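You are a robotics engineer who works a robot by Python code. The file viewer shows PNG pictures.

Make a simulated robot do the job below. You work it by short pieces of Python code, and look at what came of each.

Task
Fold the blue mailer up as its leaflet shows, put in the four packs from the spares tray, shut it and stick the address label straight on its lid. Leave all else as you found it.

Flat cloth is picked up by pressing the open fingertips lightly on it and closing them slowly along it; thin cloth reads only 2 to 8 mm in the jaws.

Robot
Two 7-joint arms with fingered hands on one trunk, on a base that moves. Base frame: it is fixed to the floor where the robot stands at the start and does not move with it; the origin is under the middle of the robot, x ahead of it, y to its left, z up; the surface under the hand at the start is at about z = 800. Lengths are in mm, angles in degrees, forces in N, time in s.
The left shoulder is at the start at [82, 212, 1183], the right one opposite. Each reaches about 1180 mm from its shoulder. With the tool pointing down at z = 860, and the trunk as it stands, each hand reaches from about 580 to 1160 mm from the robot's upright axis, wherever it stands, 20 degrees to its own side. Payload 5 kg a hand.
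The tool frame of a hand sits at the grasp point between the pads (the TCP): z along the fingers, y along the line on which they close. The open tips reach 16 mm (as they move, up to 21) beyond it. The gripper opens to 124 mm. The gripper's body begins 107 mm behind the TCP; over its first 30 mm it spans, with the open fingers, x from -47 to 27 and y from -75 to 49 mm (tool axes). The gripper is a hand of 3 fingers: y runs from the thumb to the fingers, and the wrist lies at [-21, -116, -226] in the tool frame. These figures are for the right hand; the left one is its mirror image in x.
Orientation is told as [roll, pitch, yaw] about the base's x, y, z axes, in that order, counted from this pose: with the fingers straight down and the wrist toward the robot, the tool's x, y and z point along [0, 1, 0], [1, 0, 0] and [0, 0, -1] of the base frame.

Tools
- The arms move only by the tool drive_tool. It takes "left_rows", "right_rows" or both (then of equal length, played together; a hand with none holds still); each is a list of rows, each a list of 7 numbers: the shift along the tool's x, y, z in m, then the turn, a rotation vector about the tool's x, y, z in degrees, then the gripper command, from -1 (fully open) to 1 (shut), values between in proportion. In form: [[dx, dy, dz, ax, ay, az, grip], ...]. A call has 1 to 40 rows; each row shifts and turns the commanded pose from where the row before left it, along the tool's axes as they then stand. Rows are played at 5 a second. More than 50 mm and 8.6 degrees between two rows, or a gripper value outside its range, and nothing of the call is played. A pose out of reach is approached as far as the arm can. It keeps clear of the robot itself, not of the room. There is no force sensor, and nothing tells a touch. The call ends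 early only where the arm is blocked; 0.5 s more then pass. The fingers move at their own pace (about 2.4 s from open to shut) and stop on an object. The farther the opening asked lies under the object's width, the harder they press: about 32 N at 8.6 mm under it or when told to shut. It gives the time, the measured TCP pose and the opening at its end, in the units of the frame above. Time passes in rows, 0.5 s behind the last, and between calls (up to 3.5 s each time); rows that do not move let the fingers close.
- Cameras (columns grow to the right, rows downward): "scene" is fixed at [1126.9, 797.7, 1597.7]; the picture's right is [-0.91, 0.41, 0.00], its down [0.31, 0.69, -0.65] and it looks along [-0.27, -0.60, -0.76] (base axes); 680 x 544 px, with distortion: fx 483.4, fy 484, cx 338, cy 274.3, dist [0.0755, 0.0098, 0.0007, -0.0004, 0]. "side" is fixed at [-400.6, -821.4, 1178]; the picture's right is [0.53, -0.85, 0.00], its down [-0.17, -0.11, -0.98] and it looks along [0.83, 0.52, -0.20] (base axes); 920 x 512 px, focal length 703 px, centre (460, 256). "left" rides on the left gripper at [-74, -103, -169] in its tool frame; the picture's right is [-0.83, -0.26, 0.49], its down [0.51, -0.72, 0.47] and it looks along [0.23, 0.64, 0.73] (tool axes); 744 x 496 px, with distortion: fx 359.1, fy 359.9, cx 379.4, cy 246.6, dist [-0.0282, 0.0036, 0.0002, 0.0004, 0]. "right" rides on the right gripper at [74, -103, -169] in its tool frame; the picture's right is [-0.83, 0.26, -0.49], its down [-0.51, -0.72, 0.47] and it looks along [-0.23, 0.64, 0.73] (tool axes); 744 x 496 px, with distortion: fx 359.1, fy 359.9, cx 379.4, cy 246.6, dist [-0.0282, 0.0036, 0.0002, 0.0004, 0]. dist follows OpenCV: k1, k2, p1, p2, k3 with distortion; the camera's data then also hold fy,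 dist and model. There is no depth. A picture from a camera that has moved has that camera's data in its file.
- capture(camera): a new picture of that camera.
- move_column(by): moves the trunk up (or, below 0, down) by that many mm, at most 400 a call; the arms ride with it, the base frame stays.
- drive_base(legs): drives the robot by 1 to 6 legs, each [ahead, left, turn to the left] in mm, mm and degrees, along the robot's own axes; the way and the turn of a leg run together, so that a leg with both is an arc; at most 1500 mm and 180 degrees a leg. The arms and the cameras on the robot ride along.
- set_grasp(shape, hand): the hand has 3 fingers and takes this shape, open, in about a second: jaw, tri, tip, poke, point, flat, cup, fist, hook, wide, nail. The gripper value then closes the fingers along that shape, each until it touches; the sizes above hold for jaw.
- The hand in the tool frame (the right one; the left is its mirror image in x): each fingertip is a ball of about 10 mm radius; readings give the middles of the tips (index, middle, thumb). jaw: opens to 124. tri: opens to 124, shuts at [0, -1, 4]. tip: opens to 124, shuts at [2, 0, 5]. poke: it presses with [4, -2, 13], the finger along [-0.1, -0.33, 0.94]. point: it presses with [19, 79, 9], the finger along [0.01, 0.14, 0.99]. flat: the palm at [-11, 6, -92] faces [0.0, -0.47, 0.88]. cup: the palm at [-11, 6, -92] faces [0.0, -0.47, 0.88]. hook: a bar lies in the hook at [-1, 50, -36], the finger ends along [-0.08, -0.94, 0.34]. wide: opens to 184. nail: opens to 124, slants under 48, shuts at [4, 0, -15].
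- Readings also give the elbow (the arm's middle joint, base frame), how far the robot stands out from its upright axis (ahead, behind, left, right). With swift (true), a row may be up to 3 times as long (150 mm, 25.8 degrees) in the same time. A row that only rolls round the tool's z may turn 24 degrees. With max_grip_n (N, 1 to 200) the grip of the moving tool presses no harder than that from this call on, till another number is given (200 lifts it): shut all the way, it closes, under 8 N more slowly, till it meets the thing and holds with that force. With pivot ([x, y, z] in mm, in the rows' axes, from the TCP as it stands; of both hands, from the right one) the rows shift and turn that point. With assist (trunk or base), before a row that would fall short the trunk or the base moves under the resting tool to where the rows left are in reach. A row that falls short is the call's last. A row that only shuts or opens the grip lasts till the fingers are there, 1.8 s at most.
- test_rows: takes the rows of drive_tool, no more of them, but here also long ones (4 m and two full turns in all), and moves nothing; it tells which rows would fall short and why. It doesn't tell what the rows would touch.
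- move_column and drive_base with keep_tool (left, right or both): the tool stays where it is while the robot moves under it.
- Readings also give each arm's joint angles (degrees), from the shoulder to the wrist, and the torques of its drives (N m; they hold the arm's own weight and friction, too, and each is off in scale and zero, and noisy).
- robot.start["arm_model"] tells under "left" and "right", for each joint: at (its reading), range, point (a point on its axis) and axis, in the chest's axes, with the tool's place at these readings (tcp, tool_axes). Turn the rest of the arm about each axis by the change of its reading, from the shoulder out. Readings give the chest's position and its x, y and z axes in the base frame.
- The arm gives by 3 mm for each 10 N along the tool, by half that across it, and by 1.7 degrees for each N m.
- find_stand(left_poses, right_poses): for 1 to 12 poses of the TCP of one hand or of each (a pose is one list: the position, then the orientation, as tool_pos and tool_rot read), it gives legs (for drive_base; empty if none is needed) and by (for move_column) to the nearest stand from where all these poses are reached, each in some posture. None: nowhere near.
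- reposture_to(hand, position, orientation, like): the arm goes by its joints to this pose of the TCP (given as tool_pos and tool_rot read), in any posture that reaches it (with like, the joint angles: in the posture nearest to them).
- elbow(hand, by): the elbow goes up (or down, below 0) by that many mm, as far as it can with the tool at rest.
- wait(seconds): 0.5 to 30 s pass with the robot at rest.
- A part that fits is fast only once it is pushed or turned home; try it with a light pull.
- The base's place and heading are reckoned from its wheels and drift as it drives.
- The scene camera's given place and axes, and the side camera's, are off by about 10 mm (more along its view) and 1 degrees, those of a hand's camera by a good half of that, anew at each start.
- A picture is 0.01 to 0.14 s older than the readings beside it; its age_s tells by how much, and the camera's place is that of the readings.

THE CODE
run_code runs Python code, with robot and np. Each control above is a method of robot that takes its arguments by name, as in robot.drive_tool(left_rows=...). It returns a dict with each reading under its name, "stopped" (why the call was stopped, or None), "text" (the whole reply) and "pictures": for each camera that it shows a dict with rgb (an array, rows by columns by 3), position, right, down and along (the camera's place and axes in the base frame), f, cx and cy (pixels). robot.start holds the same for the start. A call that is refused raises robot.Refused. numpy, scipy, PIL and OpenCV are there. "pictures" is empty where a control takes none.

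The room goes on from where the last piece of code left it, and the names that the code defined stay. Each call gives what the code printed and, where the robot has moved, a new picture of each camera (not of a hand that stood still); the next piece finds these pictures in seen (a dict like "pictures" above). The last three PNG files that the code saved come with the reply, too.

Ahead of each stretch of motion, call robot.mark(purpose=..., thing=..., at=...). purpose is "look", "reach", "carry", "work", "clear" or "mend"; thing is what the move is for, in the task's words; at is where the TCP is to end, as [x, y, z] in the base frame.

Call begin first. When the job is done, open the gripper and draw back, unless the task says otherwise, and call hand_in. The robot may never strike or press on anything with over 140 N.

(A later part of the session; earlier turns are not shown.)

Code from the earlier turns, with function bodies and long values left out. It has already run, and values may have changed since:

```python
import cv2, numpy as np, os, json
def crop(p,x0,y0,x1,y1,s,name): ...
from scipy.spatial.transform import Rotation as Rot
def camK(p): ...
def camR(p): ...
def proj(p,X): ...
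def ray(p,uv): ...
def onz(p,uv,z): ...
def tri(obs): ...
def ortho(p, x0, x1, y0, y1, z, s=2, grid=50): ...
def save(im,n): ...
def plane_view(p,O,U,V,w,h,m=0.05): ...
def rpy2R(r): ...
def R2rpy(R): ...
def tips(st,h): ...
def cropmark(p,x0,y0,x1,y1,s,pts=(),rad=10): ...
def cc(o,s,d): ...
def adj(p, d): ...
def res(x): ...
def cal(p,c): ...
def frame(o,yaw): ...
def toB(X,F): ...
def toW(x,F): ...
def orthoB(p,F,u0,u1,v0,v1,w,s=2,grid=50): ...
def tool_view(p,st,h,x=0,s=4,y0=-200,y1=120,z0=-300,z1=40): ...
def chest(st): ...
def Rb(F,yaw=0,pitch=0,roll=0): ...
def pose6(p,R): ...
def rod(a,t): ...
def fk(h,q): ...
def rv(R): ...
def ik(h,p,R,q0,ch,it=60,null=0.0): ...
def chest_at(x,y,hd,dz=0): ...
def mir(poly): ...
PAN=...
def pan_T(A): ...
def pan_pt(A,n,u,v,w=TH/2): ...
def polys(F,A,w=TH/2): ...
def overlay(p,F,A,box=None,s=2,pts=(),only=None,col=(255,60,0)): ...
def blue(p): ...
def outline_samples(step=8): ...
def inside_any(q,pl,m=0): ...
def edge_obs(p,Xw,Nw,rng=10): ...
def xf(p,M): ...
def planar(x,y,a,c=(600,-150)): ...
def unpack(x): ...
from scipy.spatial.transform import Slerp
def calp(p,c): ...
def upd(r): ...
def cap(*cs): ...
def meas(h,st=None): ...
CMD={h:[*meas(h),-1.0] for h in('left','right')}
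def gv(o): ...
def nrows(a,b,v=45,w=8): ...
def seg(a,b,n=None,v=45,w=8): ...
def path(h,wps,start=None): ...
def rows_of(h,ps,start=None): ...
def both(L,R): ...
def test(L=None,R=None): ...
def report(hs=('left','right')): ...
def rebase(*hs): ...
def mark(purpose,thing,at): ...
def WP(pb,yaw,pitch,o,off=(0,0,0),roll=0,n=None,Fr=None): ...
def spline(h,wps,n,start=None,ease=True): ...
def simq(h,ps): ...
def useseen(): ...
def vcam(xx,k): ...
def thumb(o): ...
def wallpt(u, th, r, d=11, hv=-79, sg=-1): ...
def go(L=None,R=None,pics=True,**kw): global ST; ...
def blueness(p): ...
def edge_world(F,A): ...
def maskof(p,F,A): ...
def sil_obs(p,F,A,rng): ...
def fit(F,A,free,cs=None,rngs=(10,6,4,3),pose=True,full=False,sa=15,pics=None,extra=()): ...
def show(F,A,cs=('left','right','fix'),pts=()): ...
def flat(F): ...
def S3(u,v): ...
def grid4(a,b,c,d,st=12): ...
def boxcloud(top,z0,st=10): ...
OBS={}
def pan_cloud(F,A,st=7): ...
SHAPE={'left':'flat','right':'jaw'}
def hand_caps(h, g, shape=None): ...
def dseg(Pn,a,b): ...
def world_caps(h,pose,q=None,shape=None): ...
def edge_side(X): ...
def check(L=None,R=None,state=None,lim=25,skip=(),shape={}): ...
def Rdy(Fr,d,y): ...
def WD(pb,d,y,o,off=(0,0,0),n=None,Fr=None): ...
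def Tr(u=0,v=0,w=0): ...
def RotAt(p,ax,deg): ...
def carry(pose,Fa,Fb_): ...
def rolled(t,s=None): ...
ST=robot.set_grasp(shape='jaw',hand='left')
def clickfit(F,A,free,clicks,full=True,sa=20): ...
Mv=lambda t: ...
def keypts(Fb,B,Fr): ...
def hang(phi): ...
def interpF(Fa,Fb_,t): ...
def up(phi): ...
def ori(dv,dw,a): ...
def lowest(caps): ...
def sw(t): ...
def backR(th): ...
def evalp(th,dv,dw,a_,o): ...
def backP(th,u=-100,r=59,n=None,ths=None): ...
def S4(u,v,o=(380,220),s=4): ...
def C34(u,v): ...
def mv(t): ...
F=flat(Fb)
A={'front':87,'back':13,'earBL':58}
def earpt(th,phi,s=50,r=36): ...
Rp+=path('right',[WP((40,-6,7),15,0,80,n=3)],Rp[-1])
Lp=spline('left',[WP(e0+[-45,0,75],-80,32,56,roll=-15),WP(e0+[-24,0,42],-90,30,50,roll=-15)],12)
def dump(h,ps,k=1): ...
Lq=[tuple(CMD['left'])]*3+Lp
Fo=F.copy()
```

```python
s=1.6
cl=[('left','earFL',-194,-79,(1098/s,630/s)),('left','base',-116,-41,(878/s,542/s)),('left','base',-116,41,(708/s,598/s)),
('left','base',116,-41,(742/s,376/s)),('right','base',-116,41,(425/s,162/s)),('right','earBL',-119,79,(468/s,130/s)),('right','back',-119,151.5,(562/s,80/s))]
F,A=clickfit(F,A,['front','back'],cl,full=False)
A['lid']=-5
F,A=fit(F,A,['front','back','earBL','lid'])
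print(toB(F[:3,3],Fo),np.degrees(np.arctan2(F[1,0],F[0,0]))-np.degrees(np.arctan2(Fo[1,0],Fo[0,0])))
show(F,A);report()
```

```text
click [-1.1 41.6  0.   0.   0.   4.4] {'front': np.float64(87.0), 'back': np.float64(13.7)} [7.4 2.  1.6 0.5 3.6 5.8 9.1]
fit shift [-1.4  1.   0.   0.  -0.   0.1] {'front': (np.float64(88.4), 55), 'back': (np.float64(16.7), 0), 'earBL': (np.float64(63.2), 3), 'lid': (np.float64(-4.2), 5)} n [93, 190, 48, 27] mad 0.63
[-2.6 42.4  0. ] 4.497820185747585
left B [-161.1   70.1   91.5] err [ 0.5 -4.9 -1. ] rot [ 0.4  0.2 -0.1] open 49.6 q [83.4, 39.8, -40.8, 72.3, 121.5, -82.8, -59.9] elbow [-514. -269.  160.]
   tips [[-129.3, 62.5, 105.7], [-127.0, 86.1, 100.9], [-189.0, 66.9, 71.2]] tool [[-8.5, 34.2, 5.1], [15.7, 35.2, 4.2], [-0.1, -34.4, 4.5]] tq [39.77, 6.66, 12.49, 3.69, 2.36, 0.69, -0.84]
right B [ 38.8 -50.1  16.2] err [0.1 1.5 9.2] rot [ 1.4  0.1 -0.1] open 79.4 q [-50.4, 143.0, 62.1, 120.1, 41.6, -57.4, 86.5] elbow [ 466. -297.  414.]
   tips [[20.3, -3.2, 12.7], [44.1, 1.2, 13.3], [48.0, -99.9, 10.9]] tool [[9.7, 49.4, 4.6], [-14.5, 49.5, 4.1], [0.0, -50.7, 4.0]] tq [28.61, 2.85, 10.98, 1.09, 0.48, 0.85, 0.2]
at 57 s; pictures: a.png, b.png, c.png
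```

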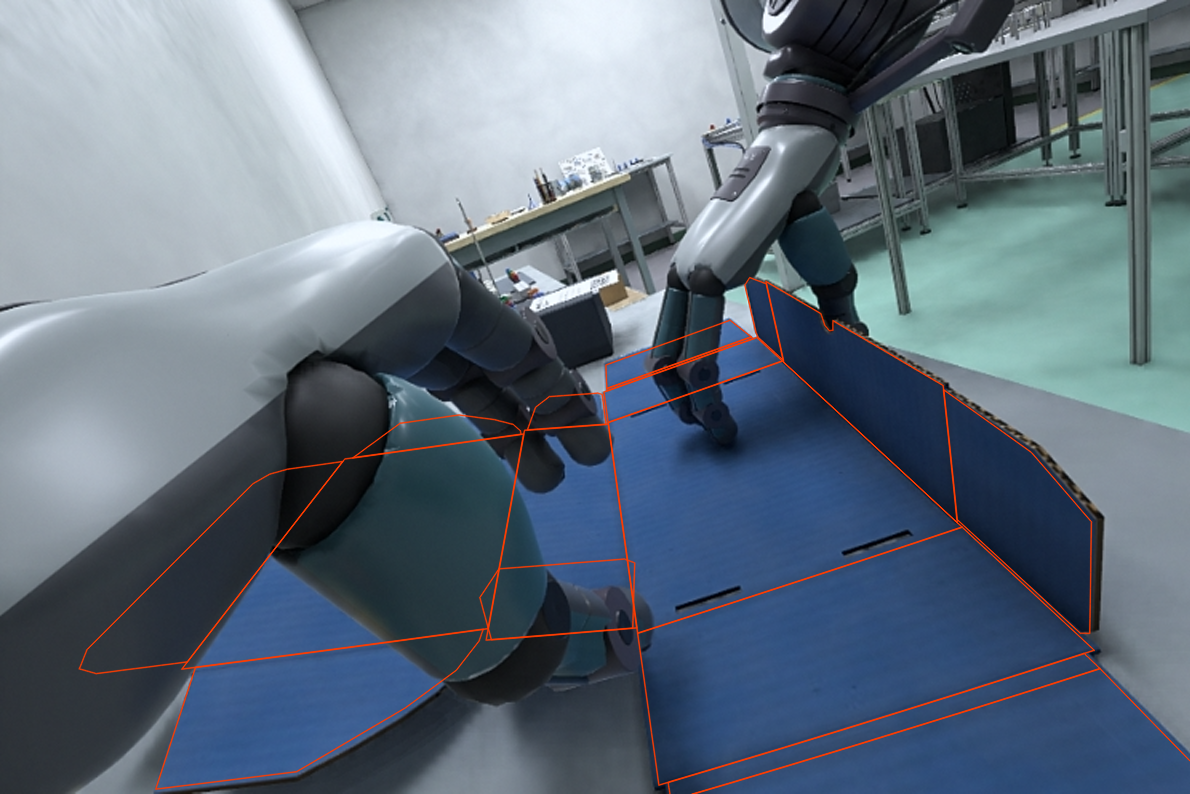

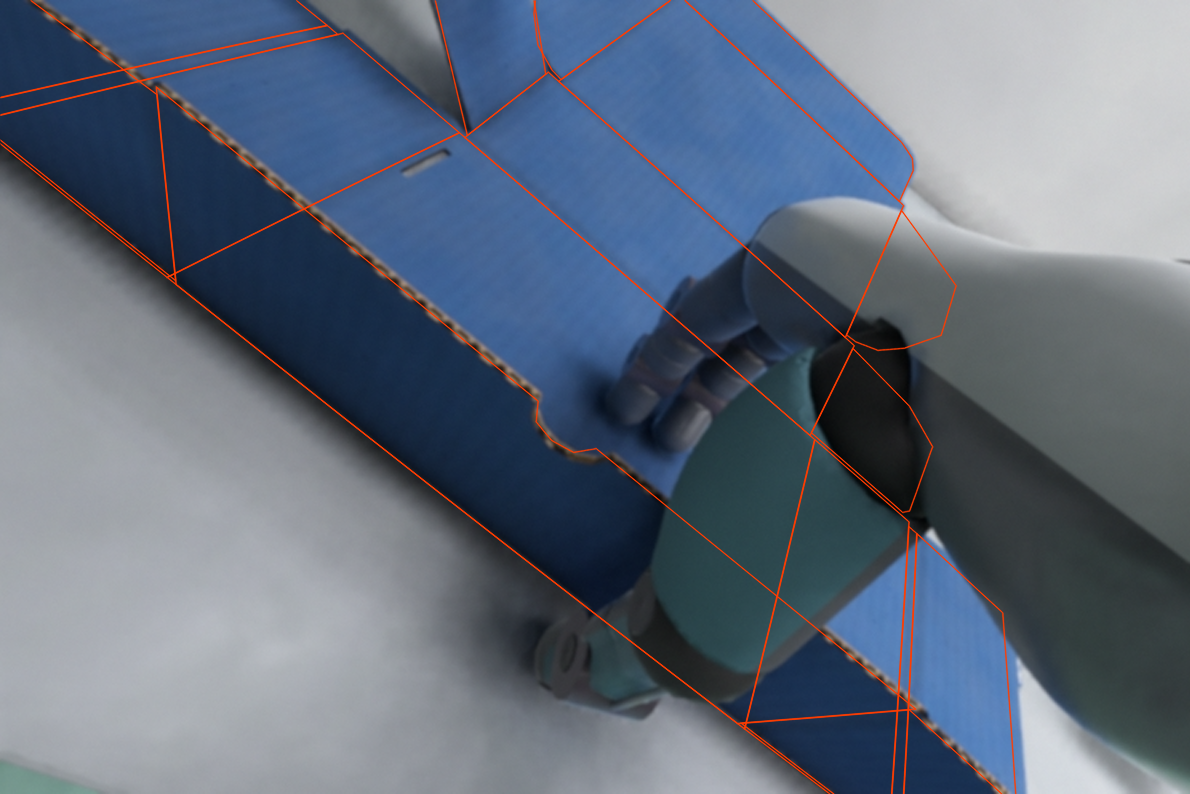

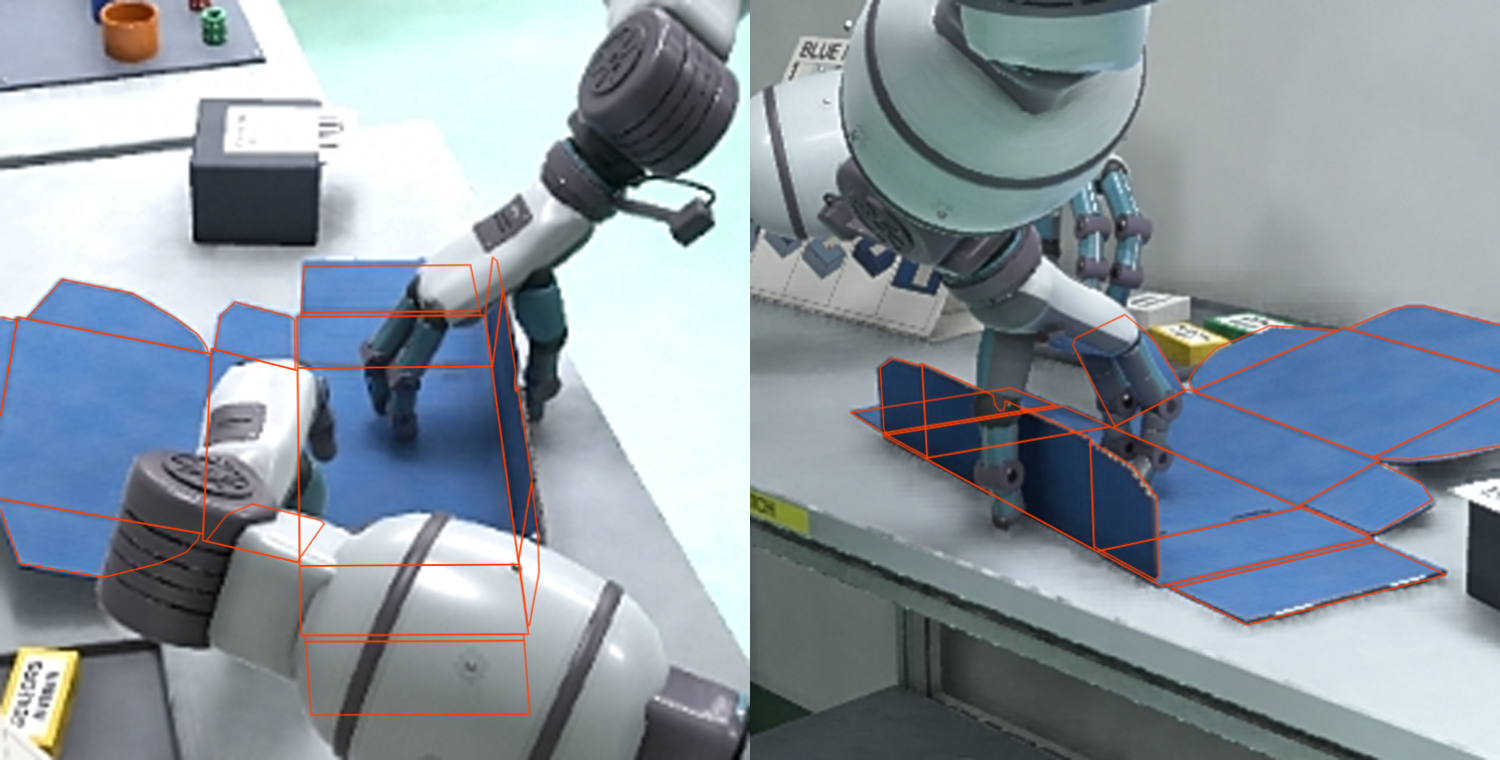

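```python
print({k:np.round(v[3]).tolist() for k,v in PAN.items()})
print('disp',toB(OBS['disp'],F).min(0),toB(OBS['disp'],F).max(0),'label',toB(OBS['label'],F).min(0),toB(OBS['label'],F).max(0))
def earpose(th,phi,pitch,roll,o,dw=0):
    n=pan_T({'back':th,'earBL':phi})['earBL'][:3,2]
    return WP(earpt(th,phi)+np.array([0,0,dw]),-90,pitch,o,roll=roll)
for th,phi in((16.7,63),(30,75),(50,85),(91,87)):
    print(th,phi,earpt(th,phi),pan_T({'back':th,'earBL':phi})['earBL'][:3,2]*100)
for p,r in((30,-15),(26,-15),(10,15)):
    print(np.round(F[:3,:3].T@Rb(F,-90,p,r)*100).T)
```

```text
{'base': [[-122.0, -79.0], [122.0, -79.0], [122.0, 79.0], [-122.0, 79.0]], 'front': [[-119, -151], [-9, -151], [-6, -144], [0, -142], [6, -144], [9, -151], [119, -151], [119, -79], [-119, -79]], 'back': [[-119.0, 79.0], [119.0, 79.0], [119.0, 152.0], [-119.0, 152.0]], 'lid': [[-112.0, 152.0], [112.0, 152.0], [112.0, 306.0], [-112.0, 306.0]], 'tuck': [[-107, 306], [107, 306], [107, 354], [102, 367], [88, 374], [-88, 374], [-102, 367], [-107, 354]], 'sideR': [[122.0, -79.0], [196.0, -79.0], [196.0, 79.0], [122.0, 79.0]], 'spineR': [[196.0, -76.0], [202.0, -76.0], [202.0, 76.0], [196.0, 76.0]], 'innerR': [[202.0, -76.0], [274.0, -72.0], [274.0, 72.0], [202.0, 76.0]], 'earBR': [[119, 81], [190, 81], [194, 85], [194, 133], [169, 145], [119, 149]], 'earFR': [[119, -149], [169, -145], [194, -133], [194, -85], [190, -81], [119, -81]], 'wingR': [[112.0, 154.0], [119.0, 155.0], [135.0, 163.0], [152.0, 182.0], [176.0, 219.0], [176.0, 276.0], [112.0, 299.0]], 'sideL': [[-122.0, 79.0], [-196.0, 79.0], [-196.0, -79.0], [-122.0, -79.0]], 'spineL': [[-196.0, 76.0], [-202.0, 76.0], [-202.0, -76.0], [-196.0, -76.0]], 'innerL': [[-202.0, 76.0], [-274.0, 72.0], [-274.0, -72.0], [-202.0, -76.0]], 'earBL': [[-119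, 149], [-169, 145], [-194, 133], [-194, 85], [-190, 81], [-119, 81]], 'earFL': [[-119, -81], [-190, -81], [-194, -85], [-194, -133], [-169, -145], [-119, -149]], 'wingL': [[-112.0, 299.0], [-176.0, 276.0], [-176.0, 219.0], [-152.0, 182.0], [-135.0, 163.0], [-119.0, 155.0], [-112.0, 154.0]]}
disp [306.4  53.8  -0.7] [425.  167.2  74. ] label [324.9  24.1  73.3] [405.1 140.   75.8]
16.7 63 [-141.7  100.7   54. ] [ 89.1 -13.   43.5]
30 75 [-131.9   86.    60.8] [ 96.6 -12.9  22.4]
50 85 [-123.4   64.    60.6] [99.6 -6.7  5.6]
91 87 [-121.6   28.4   36.1] [99.9 -5.2 -0.1]
[[ -0.  97. -26.]
 [ 87.  13.  48.]
 [ 50. -22. -84.]]
[[ -0.  97. -26.]
 [ 90.  11.  42.]
 [ 44. -23. -87.]]
[[ -0.  97.  26.]
 [ 98.  -4.  17.]
 [ 17.  25. -95.]]
at 57 s; pictures: none, as the robot has not moved
```

```python
e0=earpose(16.7,63,28,-15,44)
pre=(e0[0]-46*e0[1][:,2],e0[1],gv(46))
L1=spline('left',[pre,e0],6)
L1+=[(e0[0],e0[1],1.0)]*2
check(L1,None,(F,A));test(L1,None)
cur=CMD['right']
R1=spline('right',[WP((39,-55,40),10.5,0,80),WP((34,-56,105),10.5,0,80),WP((24,-30,132),12,0,80),WP((14,-7,108),15,0,80),WP((12,-6,28),15,0,80)],10)
R1+=path('right',[WP((12,-6,7),15,0,80,n=3)],R1[-1])
sv=list(CMD['left']);CMD['left']=list(L1[-1]);check(None,R1,(F,A));CMD['left']=sv;test(None,R1);dump(0,R1)
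```

```text
near ('right', 'idx', 'base') -5.2 row 0
  near ('right', 'idx', 'table') -6.4 row 0
  near ('right', 'mid', 'base') -7.0 row 0
  near ('right', 'mid', 'table') -6.4 row 0
  near ('right', 'thb', 'front') 2.9 row 0
  near ('right', 'thb', 'table') -6.4 row 0
  near ('left', 'idx', 'earBL') 2.3 row 6
  near ('left', 'mid', 'earBL') -3.5 row 6
  near ('left', 'thb', 'earBL') 0.8 row 6
  joints {'left': (32, 0, array([ 85.,  39., -41.,  69., 121., -83., -60.]))} {'left': array([ 84.,  37., -43.,  68., 118., -79., -60.]), 'right': array([-50., 143.,  62., 120.,  42., -57.,  86.])}
8 rows: every row is in reach
left fingertips at the last pose, as now bent (base frame): [[727.0, -79.0, 869.0], [748.0, -90.0, 863.0], [753.0, -24.0, 836.0]]
  near ('left', 'idx', 'earBL') 2.3 row 0
  near ('left', 'mid', 'earBL') -3.5 row 0
  near ('left', 'thb', 'earBL') 0.8 row 0
  near ('right', 'idx', 'base') -7.4 row 12
  near ('right', 'idx', 'table') -6.4 row 12
  near ('right', 'mid', 'base') -6.1 row 12
  near ('right', 'mid', 'table') -6.4 row 12
  near ('right', 'thb', 'base') -6.7 row 12
  near ('right', 'thb', 'table') -6.4 row 12
  near ('right', 'thb', 'front') 7.2 row 12
  joints {'right': (0, 7, array([-45., 147.,  64., 113.,  55., -53.,  75.]))} {'left': array([ 83.,  40., -41.,  72., 122., -83., -60.]), 'right': array([-53., 147.,  65., 111.,  47., -52.,  77.])}
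13 rows: every row is in reach
right fingertips at the last pose, as now bent (base frame): [[637.0, -146.0, 806.0], [633.0, -169.0, 807.0], [537.0, -137.0, 807.0]]
0 [ 39.2 -53.9  24.8] d [  -0.   -0. -100.] y [-18.  98.  -0.] g -0.29
1 [ 38.6 -55.2  47.6] d [  -0.   -0. -100.] y [-18.  98.  -0.] g -0.29
2 [ 36.2 -56.   75.4] d [  -0.   -0. -100.] y [-18.  98.  -0.] g -0.29
3 [ 34.1 -56.1 103. ] d [  -0.   -0. -100.] y [-18.  98.  -0.] g -0.29
4 [ 27.6 -38.9 128.4] d [  -0.   -0. -100.] y [-20.  98.  -0.] g -0.29
5 [ 17.4 -14.6 122.2] d [  -0.   -0. -100.] y [-24.  97.   0.] g -0.29
6 [13.7 -6.5 97.3] d [  -0.   -0. -100.] y [-26.  97.  -0.] g -0.29
7 [13.2 -5.9 72.9] d [  -0.   -0. -100.] y [-26.  97.  -0.] g -0.29
8 [12.6 -5.8 48.9] d [  -0.   -0. -100.] y [-26.  97.  -0.] g -0.29
9 [12. -6. 28.] d [  -0.   -0. -100.] y [-26.  97.  -0.] g -0.29
10 [12. -6. 21.] d [  -0.   -0. -100.] y [-26.  97.  -0.] g -0.29
11 [12. -6. 14.] d [  -0.   -0. -100.] y [-26.  97.  -0.] g -0.29
12 [12. -6.  7.] d [  -0.   -0. -100.] y [-26.  97.  -0.] g -0.29
at 57 s; pictures: scene, side
```

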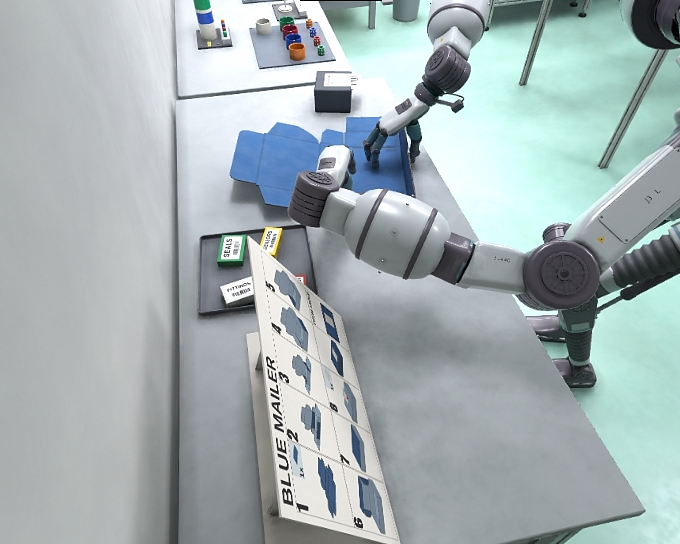

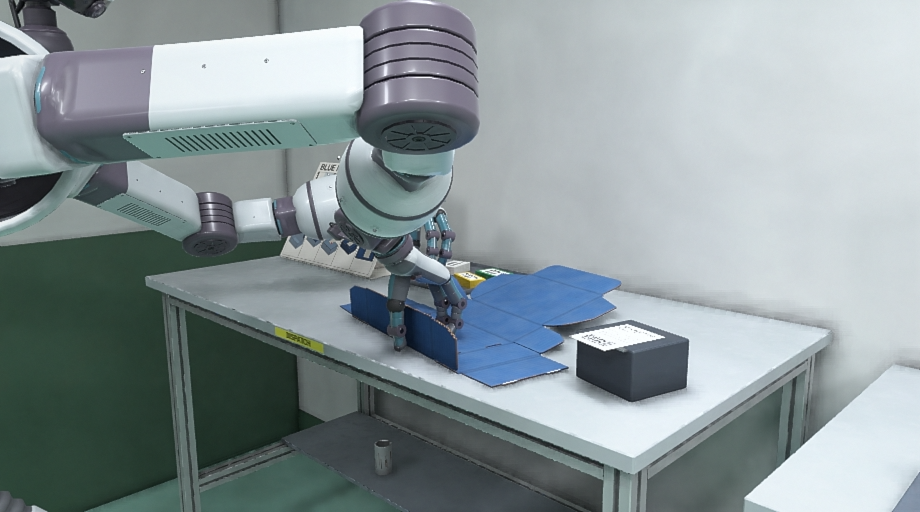

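```python
r=robot.capture(camera='left');print(r['text'][:900])
R1=spline('right',[WP((39,-55,40),10.5,0,80),WP((40,-56,102),12,0,76),WP((39,-30,128),15,0,72),WP((38,-2,104),18,0,72),WP((38,0,28),18,0,72)],10)
R1+=path('right',[WP((38,0,7),18,0,72,n=3)],R1[-1])
sv=list(CMD['left']);CMD['left']=list(L1[-1]);check(None,R1,(F,A));CMD['left']=sv
```

```text
taken
  near ('left', 'idx', 'earBL') 2.3 row 0
  near ('left', 'mid', 'earBL') -3.5 row 0
  near ('left', 'thb', 'earBL') 0.8 row 0
  near ('right', 'idx', 'base') -7.2 row 12
  near ('right', 'idx', 'table') -6.4 row 12
  near ('right', 'mid', 'base') -7.5 row 12
  near ('right', 'mid', 'table') -6.4 row 12
  near ('right', 'thb', 'base') -7.8 row 12
  near ('right', 'thb', 'table') -6.4 row 12
  joints {'right': (2, 10, array([-49., 145.,  62., 111.,  50., -47.,  72.]))} {'left': array([ 83.,  40., -41.,  72., 122., -83., -60.]), 'right': array([-51., 145.,  62., 111.,  49., -47.,  72.])}
at 57 s; pictures: none, as the robot has not moved
```

```python
mark('reach','blue mailer: left ear of the back wall',e0[0])
go(L1,None,max_grip_n=25)
```

```text
t 61.4
left B [-140.6  100.    52.9] err [ 1.1 -0.7 -1.2] rot [ 0.4  0.1 -0.6] open 3.6 q [83.6, 36.7, -42.3, 68.0, 117.6, -79.4, -60.7] elbow [-491. -261.  150.]
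   tips [[-135.6, 93.4, 54.3], [-130.4, 114.4, 48.7], [-150.3, 98.0, 45.5]] tool [[-6.7, 4.3, 2.6], [15.1, 8.7, 5.0], [-0.2, -12.1, 2.2]] tq [41.19, 7.09, 13.39, 3.84, 2.62, 0.73, -0.79]
right B [ 37.8 -51.5  14.7] err [-0.9  0.1  7.7] rot [ 1.6 -0.  -0.1] open 80.6 q [-50.4, 143.2, 62.1, 120.2, 41.3, -57.7, 86.8] elbow [ 465. -294.  415.]
   tips [[19.3, -4.6, 11.4], [43.3, 2.7, 11.6], [46.9, -101.2, 9.2]] tool [[9.7, 49.4, 4.6], [-15.2, 52.2, 4.6], [0.0, -50.7, 4.0]] tq [27.74, 1.86, 10.24, -0.66, 0.53, 0.06, 0.24]
at 61 s; pictures: scene, left, side
```

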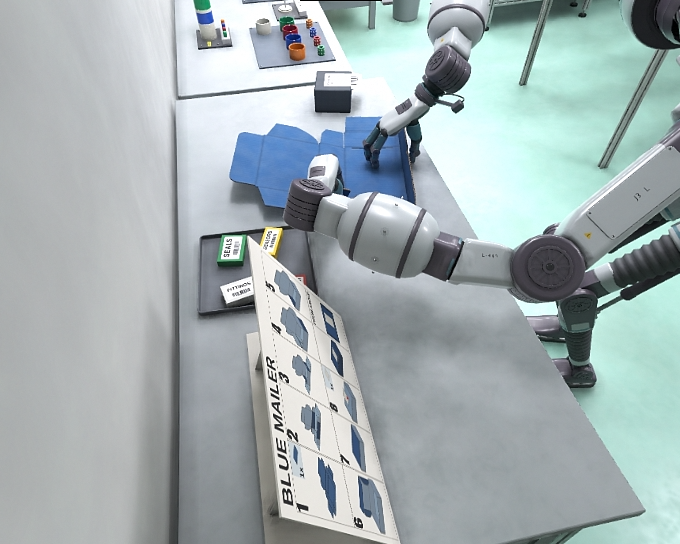

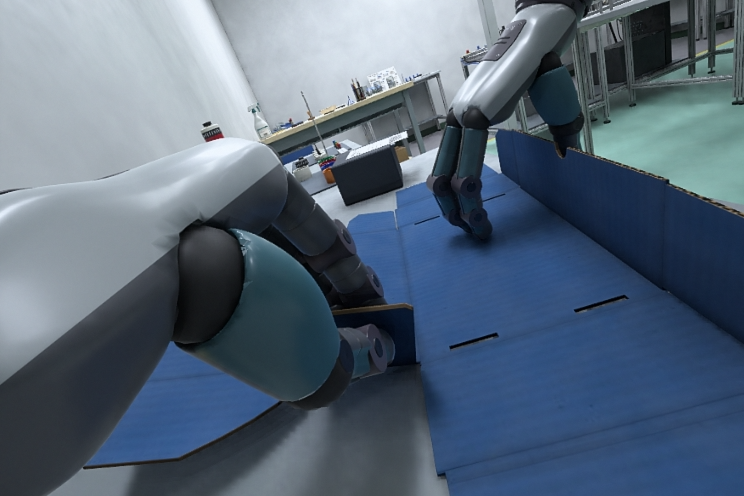

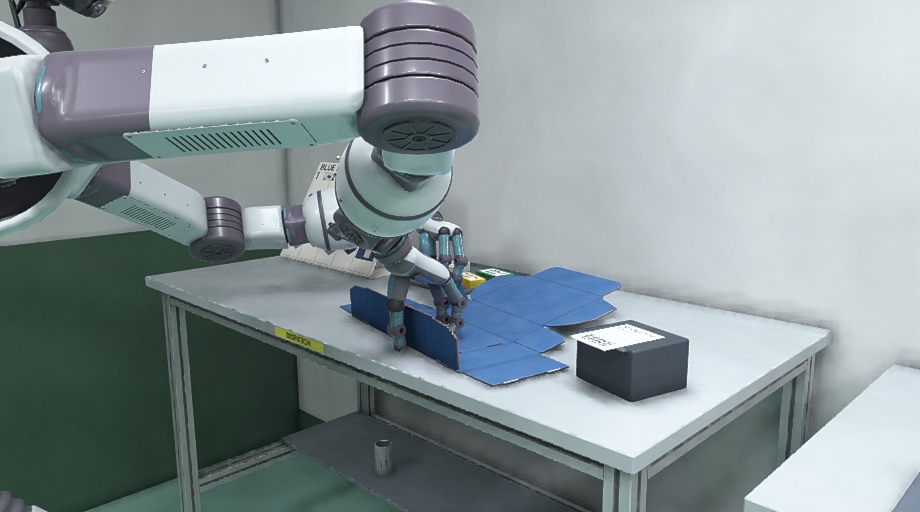

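```python
mark('mend','blue mailer: hold its base with all three tips',R1[-1][0])
go(None,R1)
```

```text
t 64.6
left B [-140.8  100.3   52.5] err [ 0.9 -0.4 -1.6] rot [ 0.4  0.1 -0.5] open 2.1 q [83.8, 36.9, -42.9, 68.0, 118.0, -79.1, -60.9] elbow [-488. -259.  151.]
   tips [[-135.9, 92.1, 54.4], [-133.8, 114.9, 47.9], [-151.1, 98.2, 45.5]] tool [[-8.4, 4.3, 2.5], [15.4, 5.8, 3.9], [-0.3, -12.5, 1.6]] tq [40.83, 7.31, 12.99, 4.84, 2.68, 0.73, -0.79]
right B [35.9  0.2 16.5] err [-2.1  0.2  9.5] rot [ 0.   0.2 -0.1] open 71.0 q [-50.0, 144.7, 62.3, 110.9, 49.8, -47.4, 72.1] elbow [ 457. -288.  421.]
   tips [[14.3, 40.3, 11.2], [37.2, 47.6, 12.3], [50.2, -44.8, 13.0]] tool [[8.2, 44.8, 5.4], [-15.8, 44.7, 4.2], [0.3, -47.2, 3.4]] tq [28.38, 2.72, 8.79, 0.62, 0.46, -0.2, 0.04]
at 65 s; pictures: scene, right, side
```

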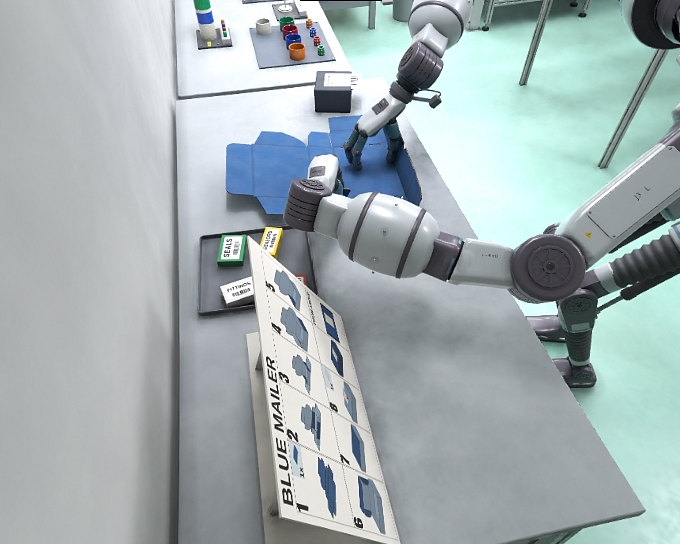

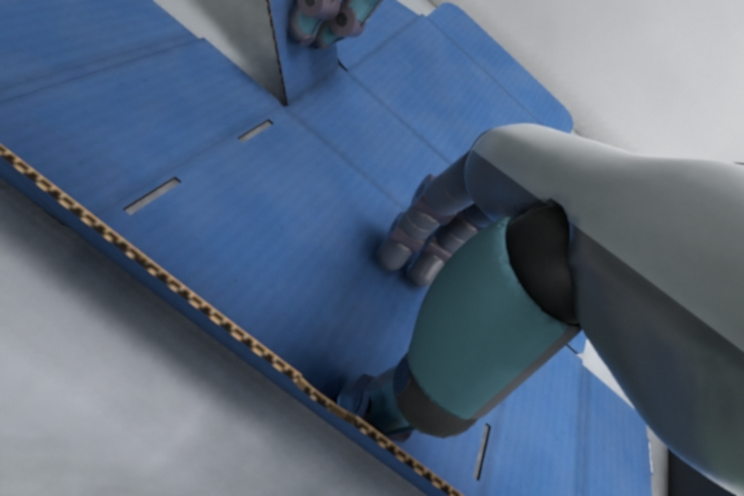

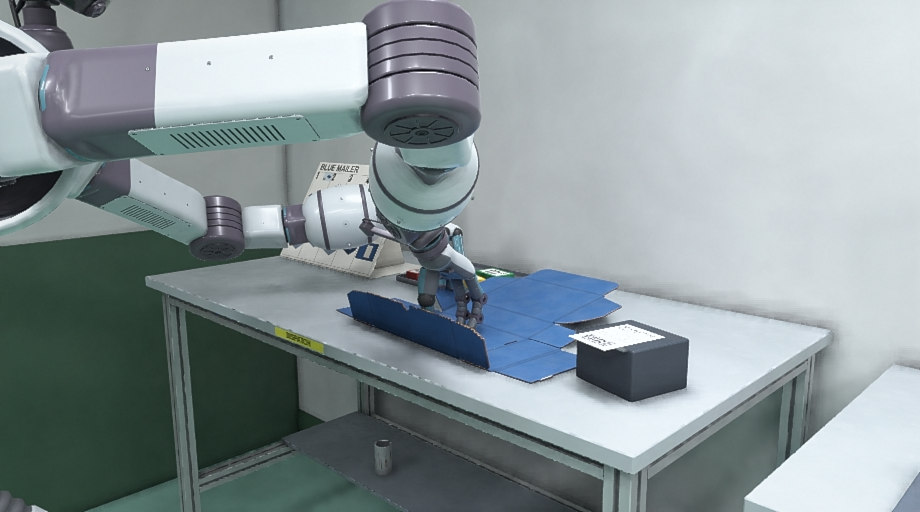

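```python
useseen();cap('left')
F,A=fit(F,A,['front','back','earBL','lid'])
show(F,A);report()
```

```text
fit shift [10.5 19.8  0.   0.  -0.2  7.6] {'front': (np.float64(74.8), 42), 'back': (np.float64(12.8), 0), 'earBL': (np.float64(68.4), 3), 'lid': (np.float64(-3.6), 3)} n [94, 125, 54, 46] mad 0.43
left B [-139.2   99.8   53. ] err [ 0.8 -0.5 -1.6] rot [ 0.4  0.1 -0.5] open 2.1 q [83.8, 36.9, -42.9, 68.0, 118.0, -79.1, -60.9] elbow [-531. -210.  152.]
   tips [[-135.4, 91.0, 54.9], [-130.2, 113.4, 48.3], [-149.7, 99.2, 46.0]] tool [[-8.4, 4.3, 2.5], [15.4, 5.8, 3.9], [-0.3, -12.5, 1.6]] tq [40.83, 7.31, 12.99, 4.84, 2.68, 0.73, -0.79]
right B [ 22.6 -22.9  16.4] err [-2.   0.4  9.5] rot [ 0.1  0.2 -0.1] open 71.0 q [-50.0, 144.7, 62.3, 110.9, 49.8, -47.4, 72.1] elbow [ 403. -364.  419.]
   tips [[6.5, 19.8, 11.1], [30.1, 24.0, 12.2], [30.7, -69.3, 12.9]] tool [[8.2, 44.8, 5.4], [-15.8, 44.7, 4.2], [0.3, -47.2, 3.4]] tq [28.38, 2.72, 8.79, 0.62, 0.46, -0.2, 0.04]
at 65 s; pictures: a.png, b.png, c.png
```

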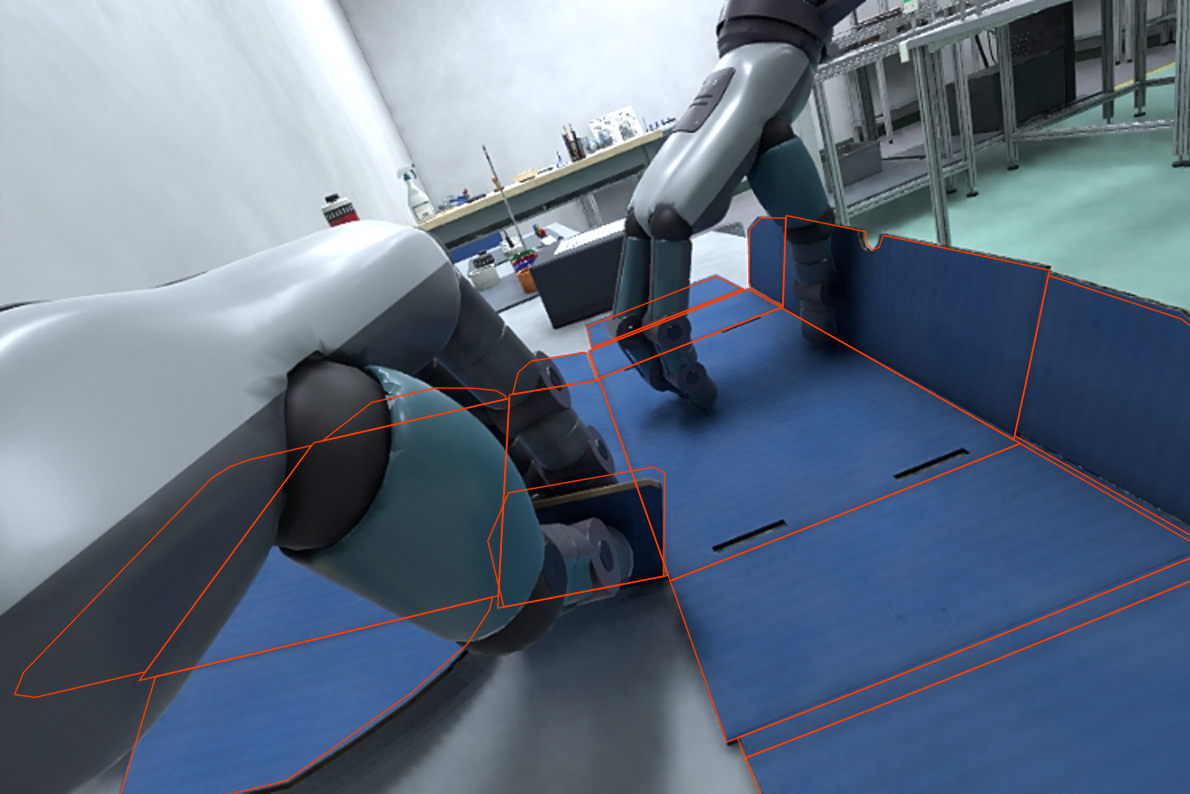

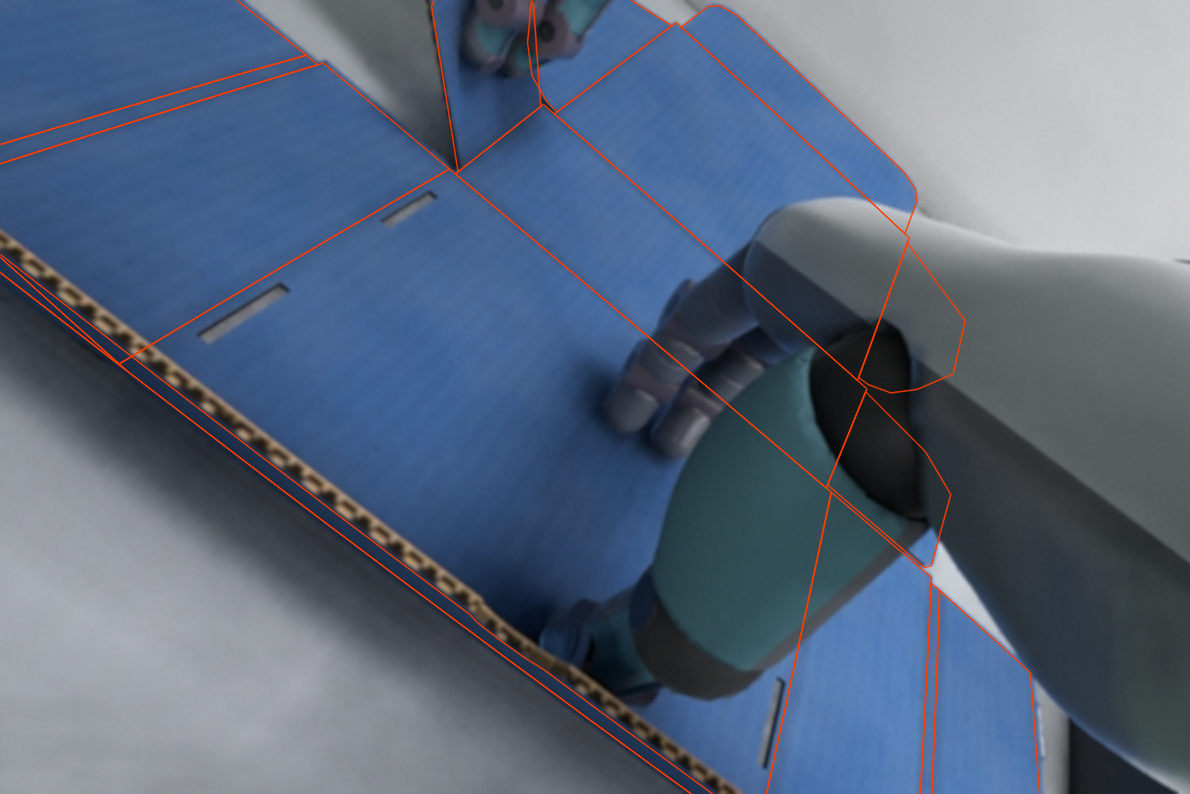

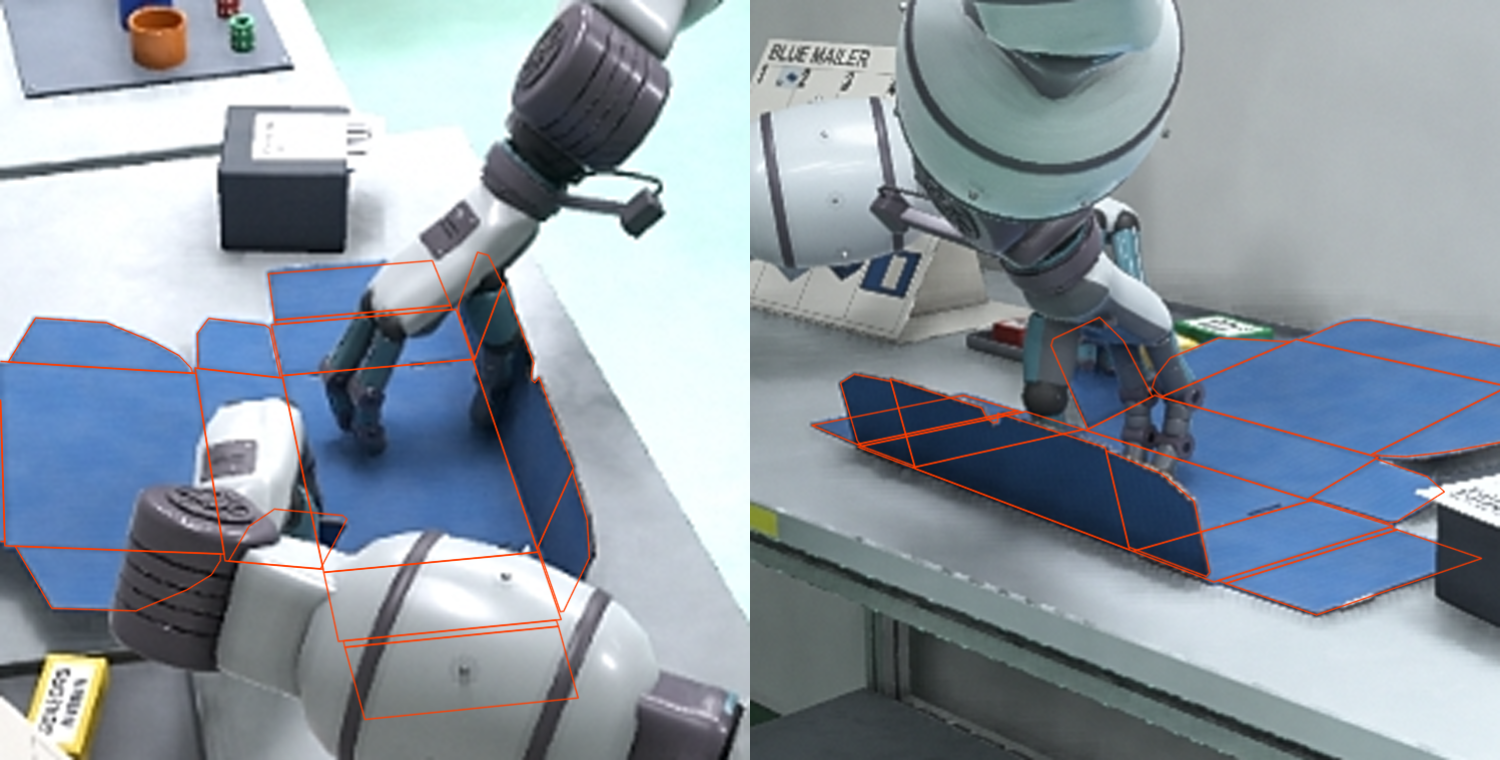

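```python
A['earBL']=64
Tt=pan_T(A)['earBL'];pc=np.linalg.inv(Tt)@np.r_[toB(CMD['left'][0],F),1];print('pinch in ear',pc)
Rl=F[:3,:3].T@CMD['left'][1];print(np.round(Rl.T*100), 'normal',Tt[:3,2]*100)
def earpose2(th,phi,R,dw=0):
    p=(pan_T({'back':th,'earBL':phi})['earBL']@pc)[:3]
    return (toW(p+[0,0,dw],F),R,1.0)
R0=CMD['left'][1];R9=Rb(F,-90,12,18)
sl=Slerp([0,1],Rot.from_matrix([R0,R9]))
ths=[17,25,35,46,57,68,78,86,91];phs=[70,77,83,86,87,87,87,87,87];ts=[.1,.22,.35,.48,.61,.74,.86,.95,1]
Lf=[earpose2(t,p,sl(s).as_matrix()) for t,p,s in zip(ths,phs,ts)]
Lf+=[earpose2(91,87,R9,-3)]
print([nrows(a,b,49,8.5) for a,b in zip([tuple(CMD['left'])]+Lf,Lf)])
dump(0,Lf)
stt=lambda i:(F,dict(A,back=(ths+[91])[i],earBL=(phs+[87])[i]))
check(Lf,None,stt);test(Lf,None)
print('disp',toB(OBS['disp'],F).min(0),toB(OBS['disp'],F).max(0))
```

```text
pinch in ear [-170.9  111.7    3.     1. ]
[[ 13.  96. -26.]
 [ 89.   0.  45.]
 [ 43. -29. -85.]] normal [89.9 -9.7 42.8]
[1, 1, 1, 1, 1, 1, 1, 1, 1, 1]
0 [-134.9   95.8   57.8] d [ 41. -23. -88.] y [90. -1. 43.] g 1.0
1 [-128.7   87.1   61. ] d [ 39. -16. -91.] y [92. -3. 40.] g 1.0
2 [-123.4   76.1   62.1] d [ 37.  -8. -93.] y [93. -4. 37.] g 1.0
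3 [-120.7   64.4   60.5] d [ 34.  -1. -94.] y [94. -5. 34.] g 1.0
4 [-119.8   53.3   56.7] d [ 31.   7. -95.] y [95. -6. 30.] g 1.0
5 [-119.8   43.1   50.7] d [ 27.  15. -95.] y [96. -6. 27.] g 1.0
6 [-119.8   35.    43.7] d [ 24.  22. -94.] y [97. -6. 24.] g 1.0
7 [-119.8   29.5   37.2] d [ 22.  27. -94.] y [98. -6. 21.] g 1.0
8 [-119.8   26.6   32.8] d [ 21.  30. -93.] y [98. -6. 20.] g 1.0
9 [-119.8   26.6   29.8] d [ 21.  30. -93.] y [98. -6. 20.] g 1.0
  near ('left', 'idx', 'earBL') 3.1 row 0
  near ('left', 'mid', 'earBL') 1.6 row 0
  near ('right', 'idx', 'base') -6.5 row 0
  near ('right', 'idx', 'table') -6.4 row 0
  near ('right', 'mid', 'base') -7.2 row 0
  near ('right', 'mid', 'table') -6.4 row 0
  near ('right', 'thb', 'front') -0.5 row 0
  near ('right', 'thb', 'base') -6.7 row 0
  near ('right', 'thb', 'table') -6.4 row 0
  near ('left', 'thb', 'earBL') -2.0 row 2
  joints {'left': (37, 8, array([ 77.,  51., -50., 107.,  82., -51., -45.]))} {'left': array([ 77.,  50., -50., 107.,  82., -51., -45.]), 'right': array([-50., 145.,  62., 111.,  50., -47.,  72.])}
10 rows: every row is in reach
left fingertips at the last pose, as now bent (base frame): [[661.0, -51.0, 826.0], [682.0, -60.0, 833.0], [674.0, -38.0, 826.0]]
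disp [298.7 -21.   -2.1] [430.  106.3  73. ]
at 65 s; pictures: scene, side
```

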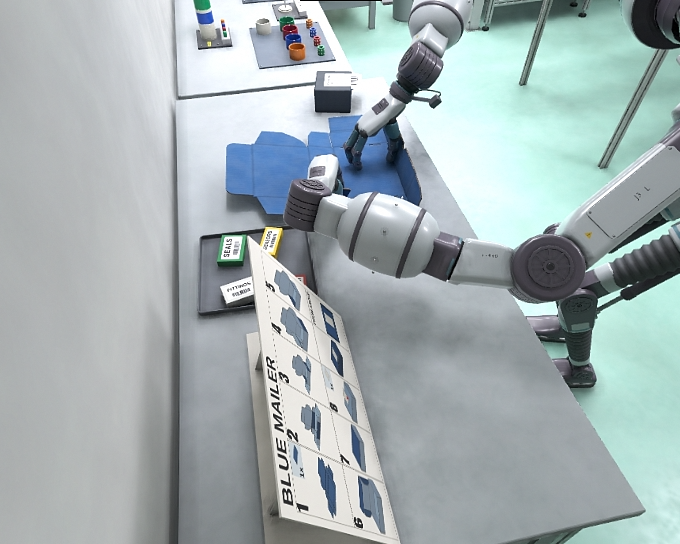

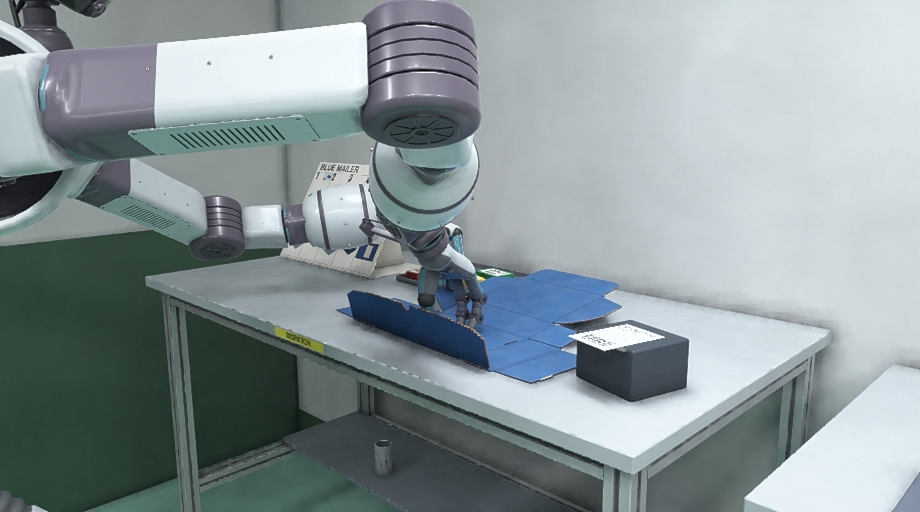

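```python
mark('work','blue mailer: raise the back wall',Lf[-1][0])
go(Lf,None)
```

```text
t 67.0
left B [-118.5   22.4   38.5] err [ 1.3 -4.2  8.7] rot [ -12.5   33.2 -108.4] open 2.9 q [76.0, 50.8, -49.0, 108.0, 80.9, -50.5, -44.3] elbow [-639. -274.  168.]
   tips [[-127.8, 20.1, 36.4], [-108.2, 11.4, 32.2], [-112.7, 31.5, 34.8]] tool [[-7.2, 5.2, 4.0], [14.6, 6.1, 4.0], [2.7, -10.9, 2.2]] tq [23.73, 7.74, 8.23, -0.78, 0.23, 0.07, -0.77]
right B [ 23.  -22.5  16.1] err [-1.6  0.8  9.2] rot [   9.   -35.4 -108.1] open 67.4 q [-50.2, 144.8, 62.2, 110.8, 49.9, -47.3, 71.9] elbow [ 402. -362.  418.]
   tips [[65.0, -21.0, 28.9], [59.5, -44.4, 35.1], [-15.7, -19.5, -6.9]] tool [[8.3, 42.8, 4.9], [-16.6, 43.2, 5.3], [-0.6, -45.0, 3.5]] tq [29.76, 2.26, 10.25, 0.4, -0.09, 0.08, 0.21]
at 67 s; pictures: scene, right, left, side
```

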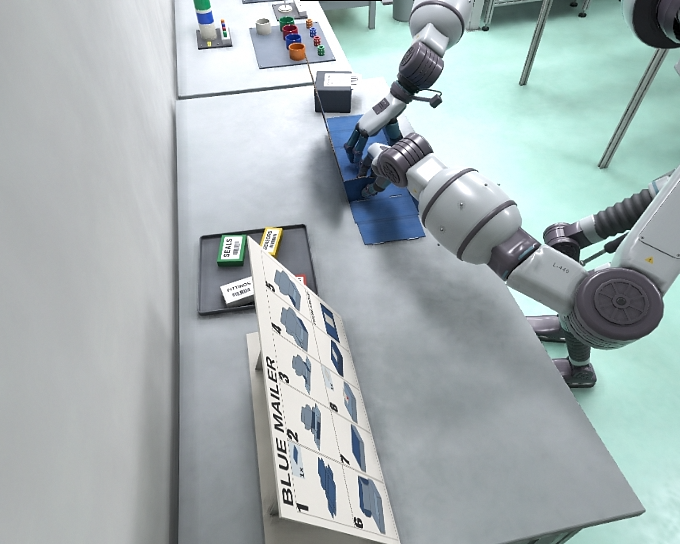

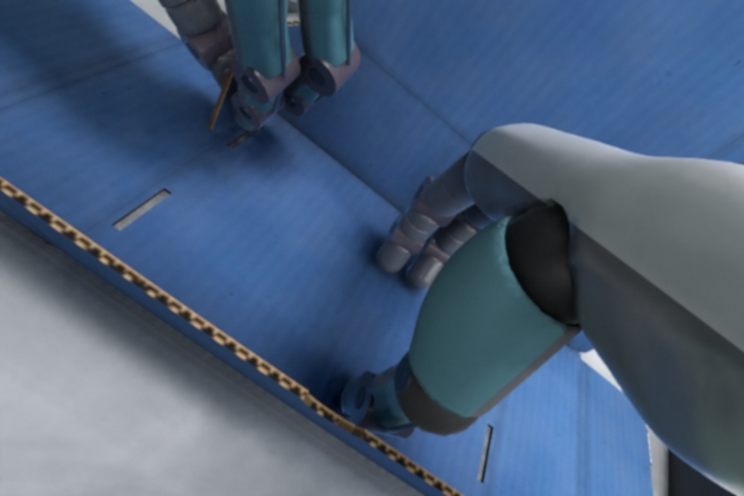

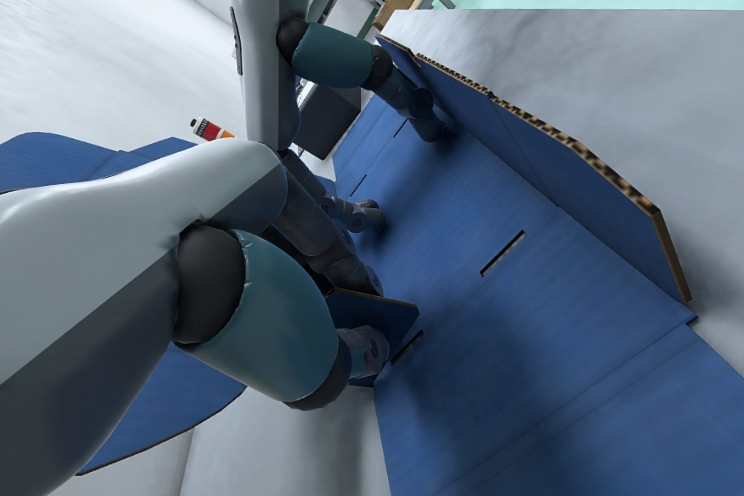

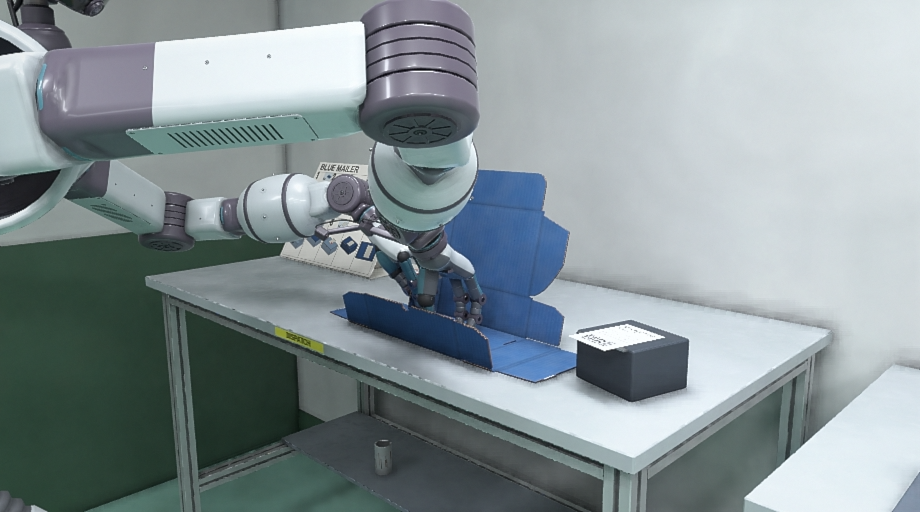

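```python
useseen();cap('right')
A.update(back=89,earBL=87,lid=0)
F,A=fit(F,A,['front','back','earBL','lid'])
show(F,A);report()
```

```text
fit shift [ 2.9 -7.9 -0.   0.  -0.3  2.8] {'front': (np.float64(78.7), 22), 'back': (np.float64(80.6), 12), 'earBL': (np.float64(92.5), 2), 'lid': (np.float64(16.8), 2)} n [87, 96, 31, 10] mad 0.65
left B [-119.6   36.2   39.2] err [ 1.1 -4.2  8.7] rot [ -11.5   33.8 -108.4] open 2.9 q [76.0, 50.8, -49.0, 108.0, 80.9, -50.5, -44.3] elbow [-653. -235.  172.]
   tips [[-128.9, 34.4, 37.2], [-109.9, 24.7, 32.8], [-113.3, 45.1, 35.5]] tool [[-7.2, 5.2, 4.0], [14.6, 6.1, 4.0], [2.7, -10.9, 2.2]] tq [23.73, 7.74, 8.23, -0.78, 0.23, 0.07, -0.77]
right B [ 19.5 -15.5  16. ] err [-1.5  0.9  9.2] rot [   6.7  -35.8 -108.1] open 67.4 q [-50.2, 144.8, 62.2, 110.8, 49.9, -47.3, 71.9] elbow [ 384. -373.  416.]
   tips [[61.5, -16.0, 28.5], [54.9, -39.2, 34.8], [-19.2, -10.6, -6.8]] tool [[8.3, 42.8, 4.9], [-16.6, 43.2, 5.3], [-0.6, -45.0, 3.5]] tq [29.76, 2.26, 10.25, 0.4, -0.09, 0.08, 0.21]
at 67 s; pictures: a.png, b.png, c.png
```

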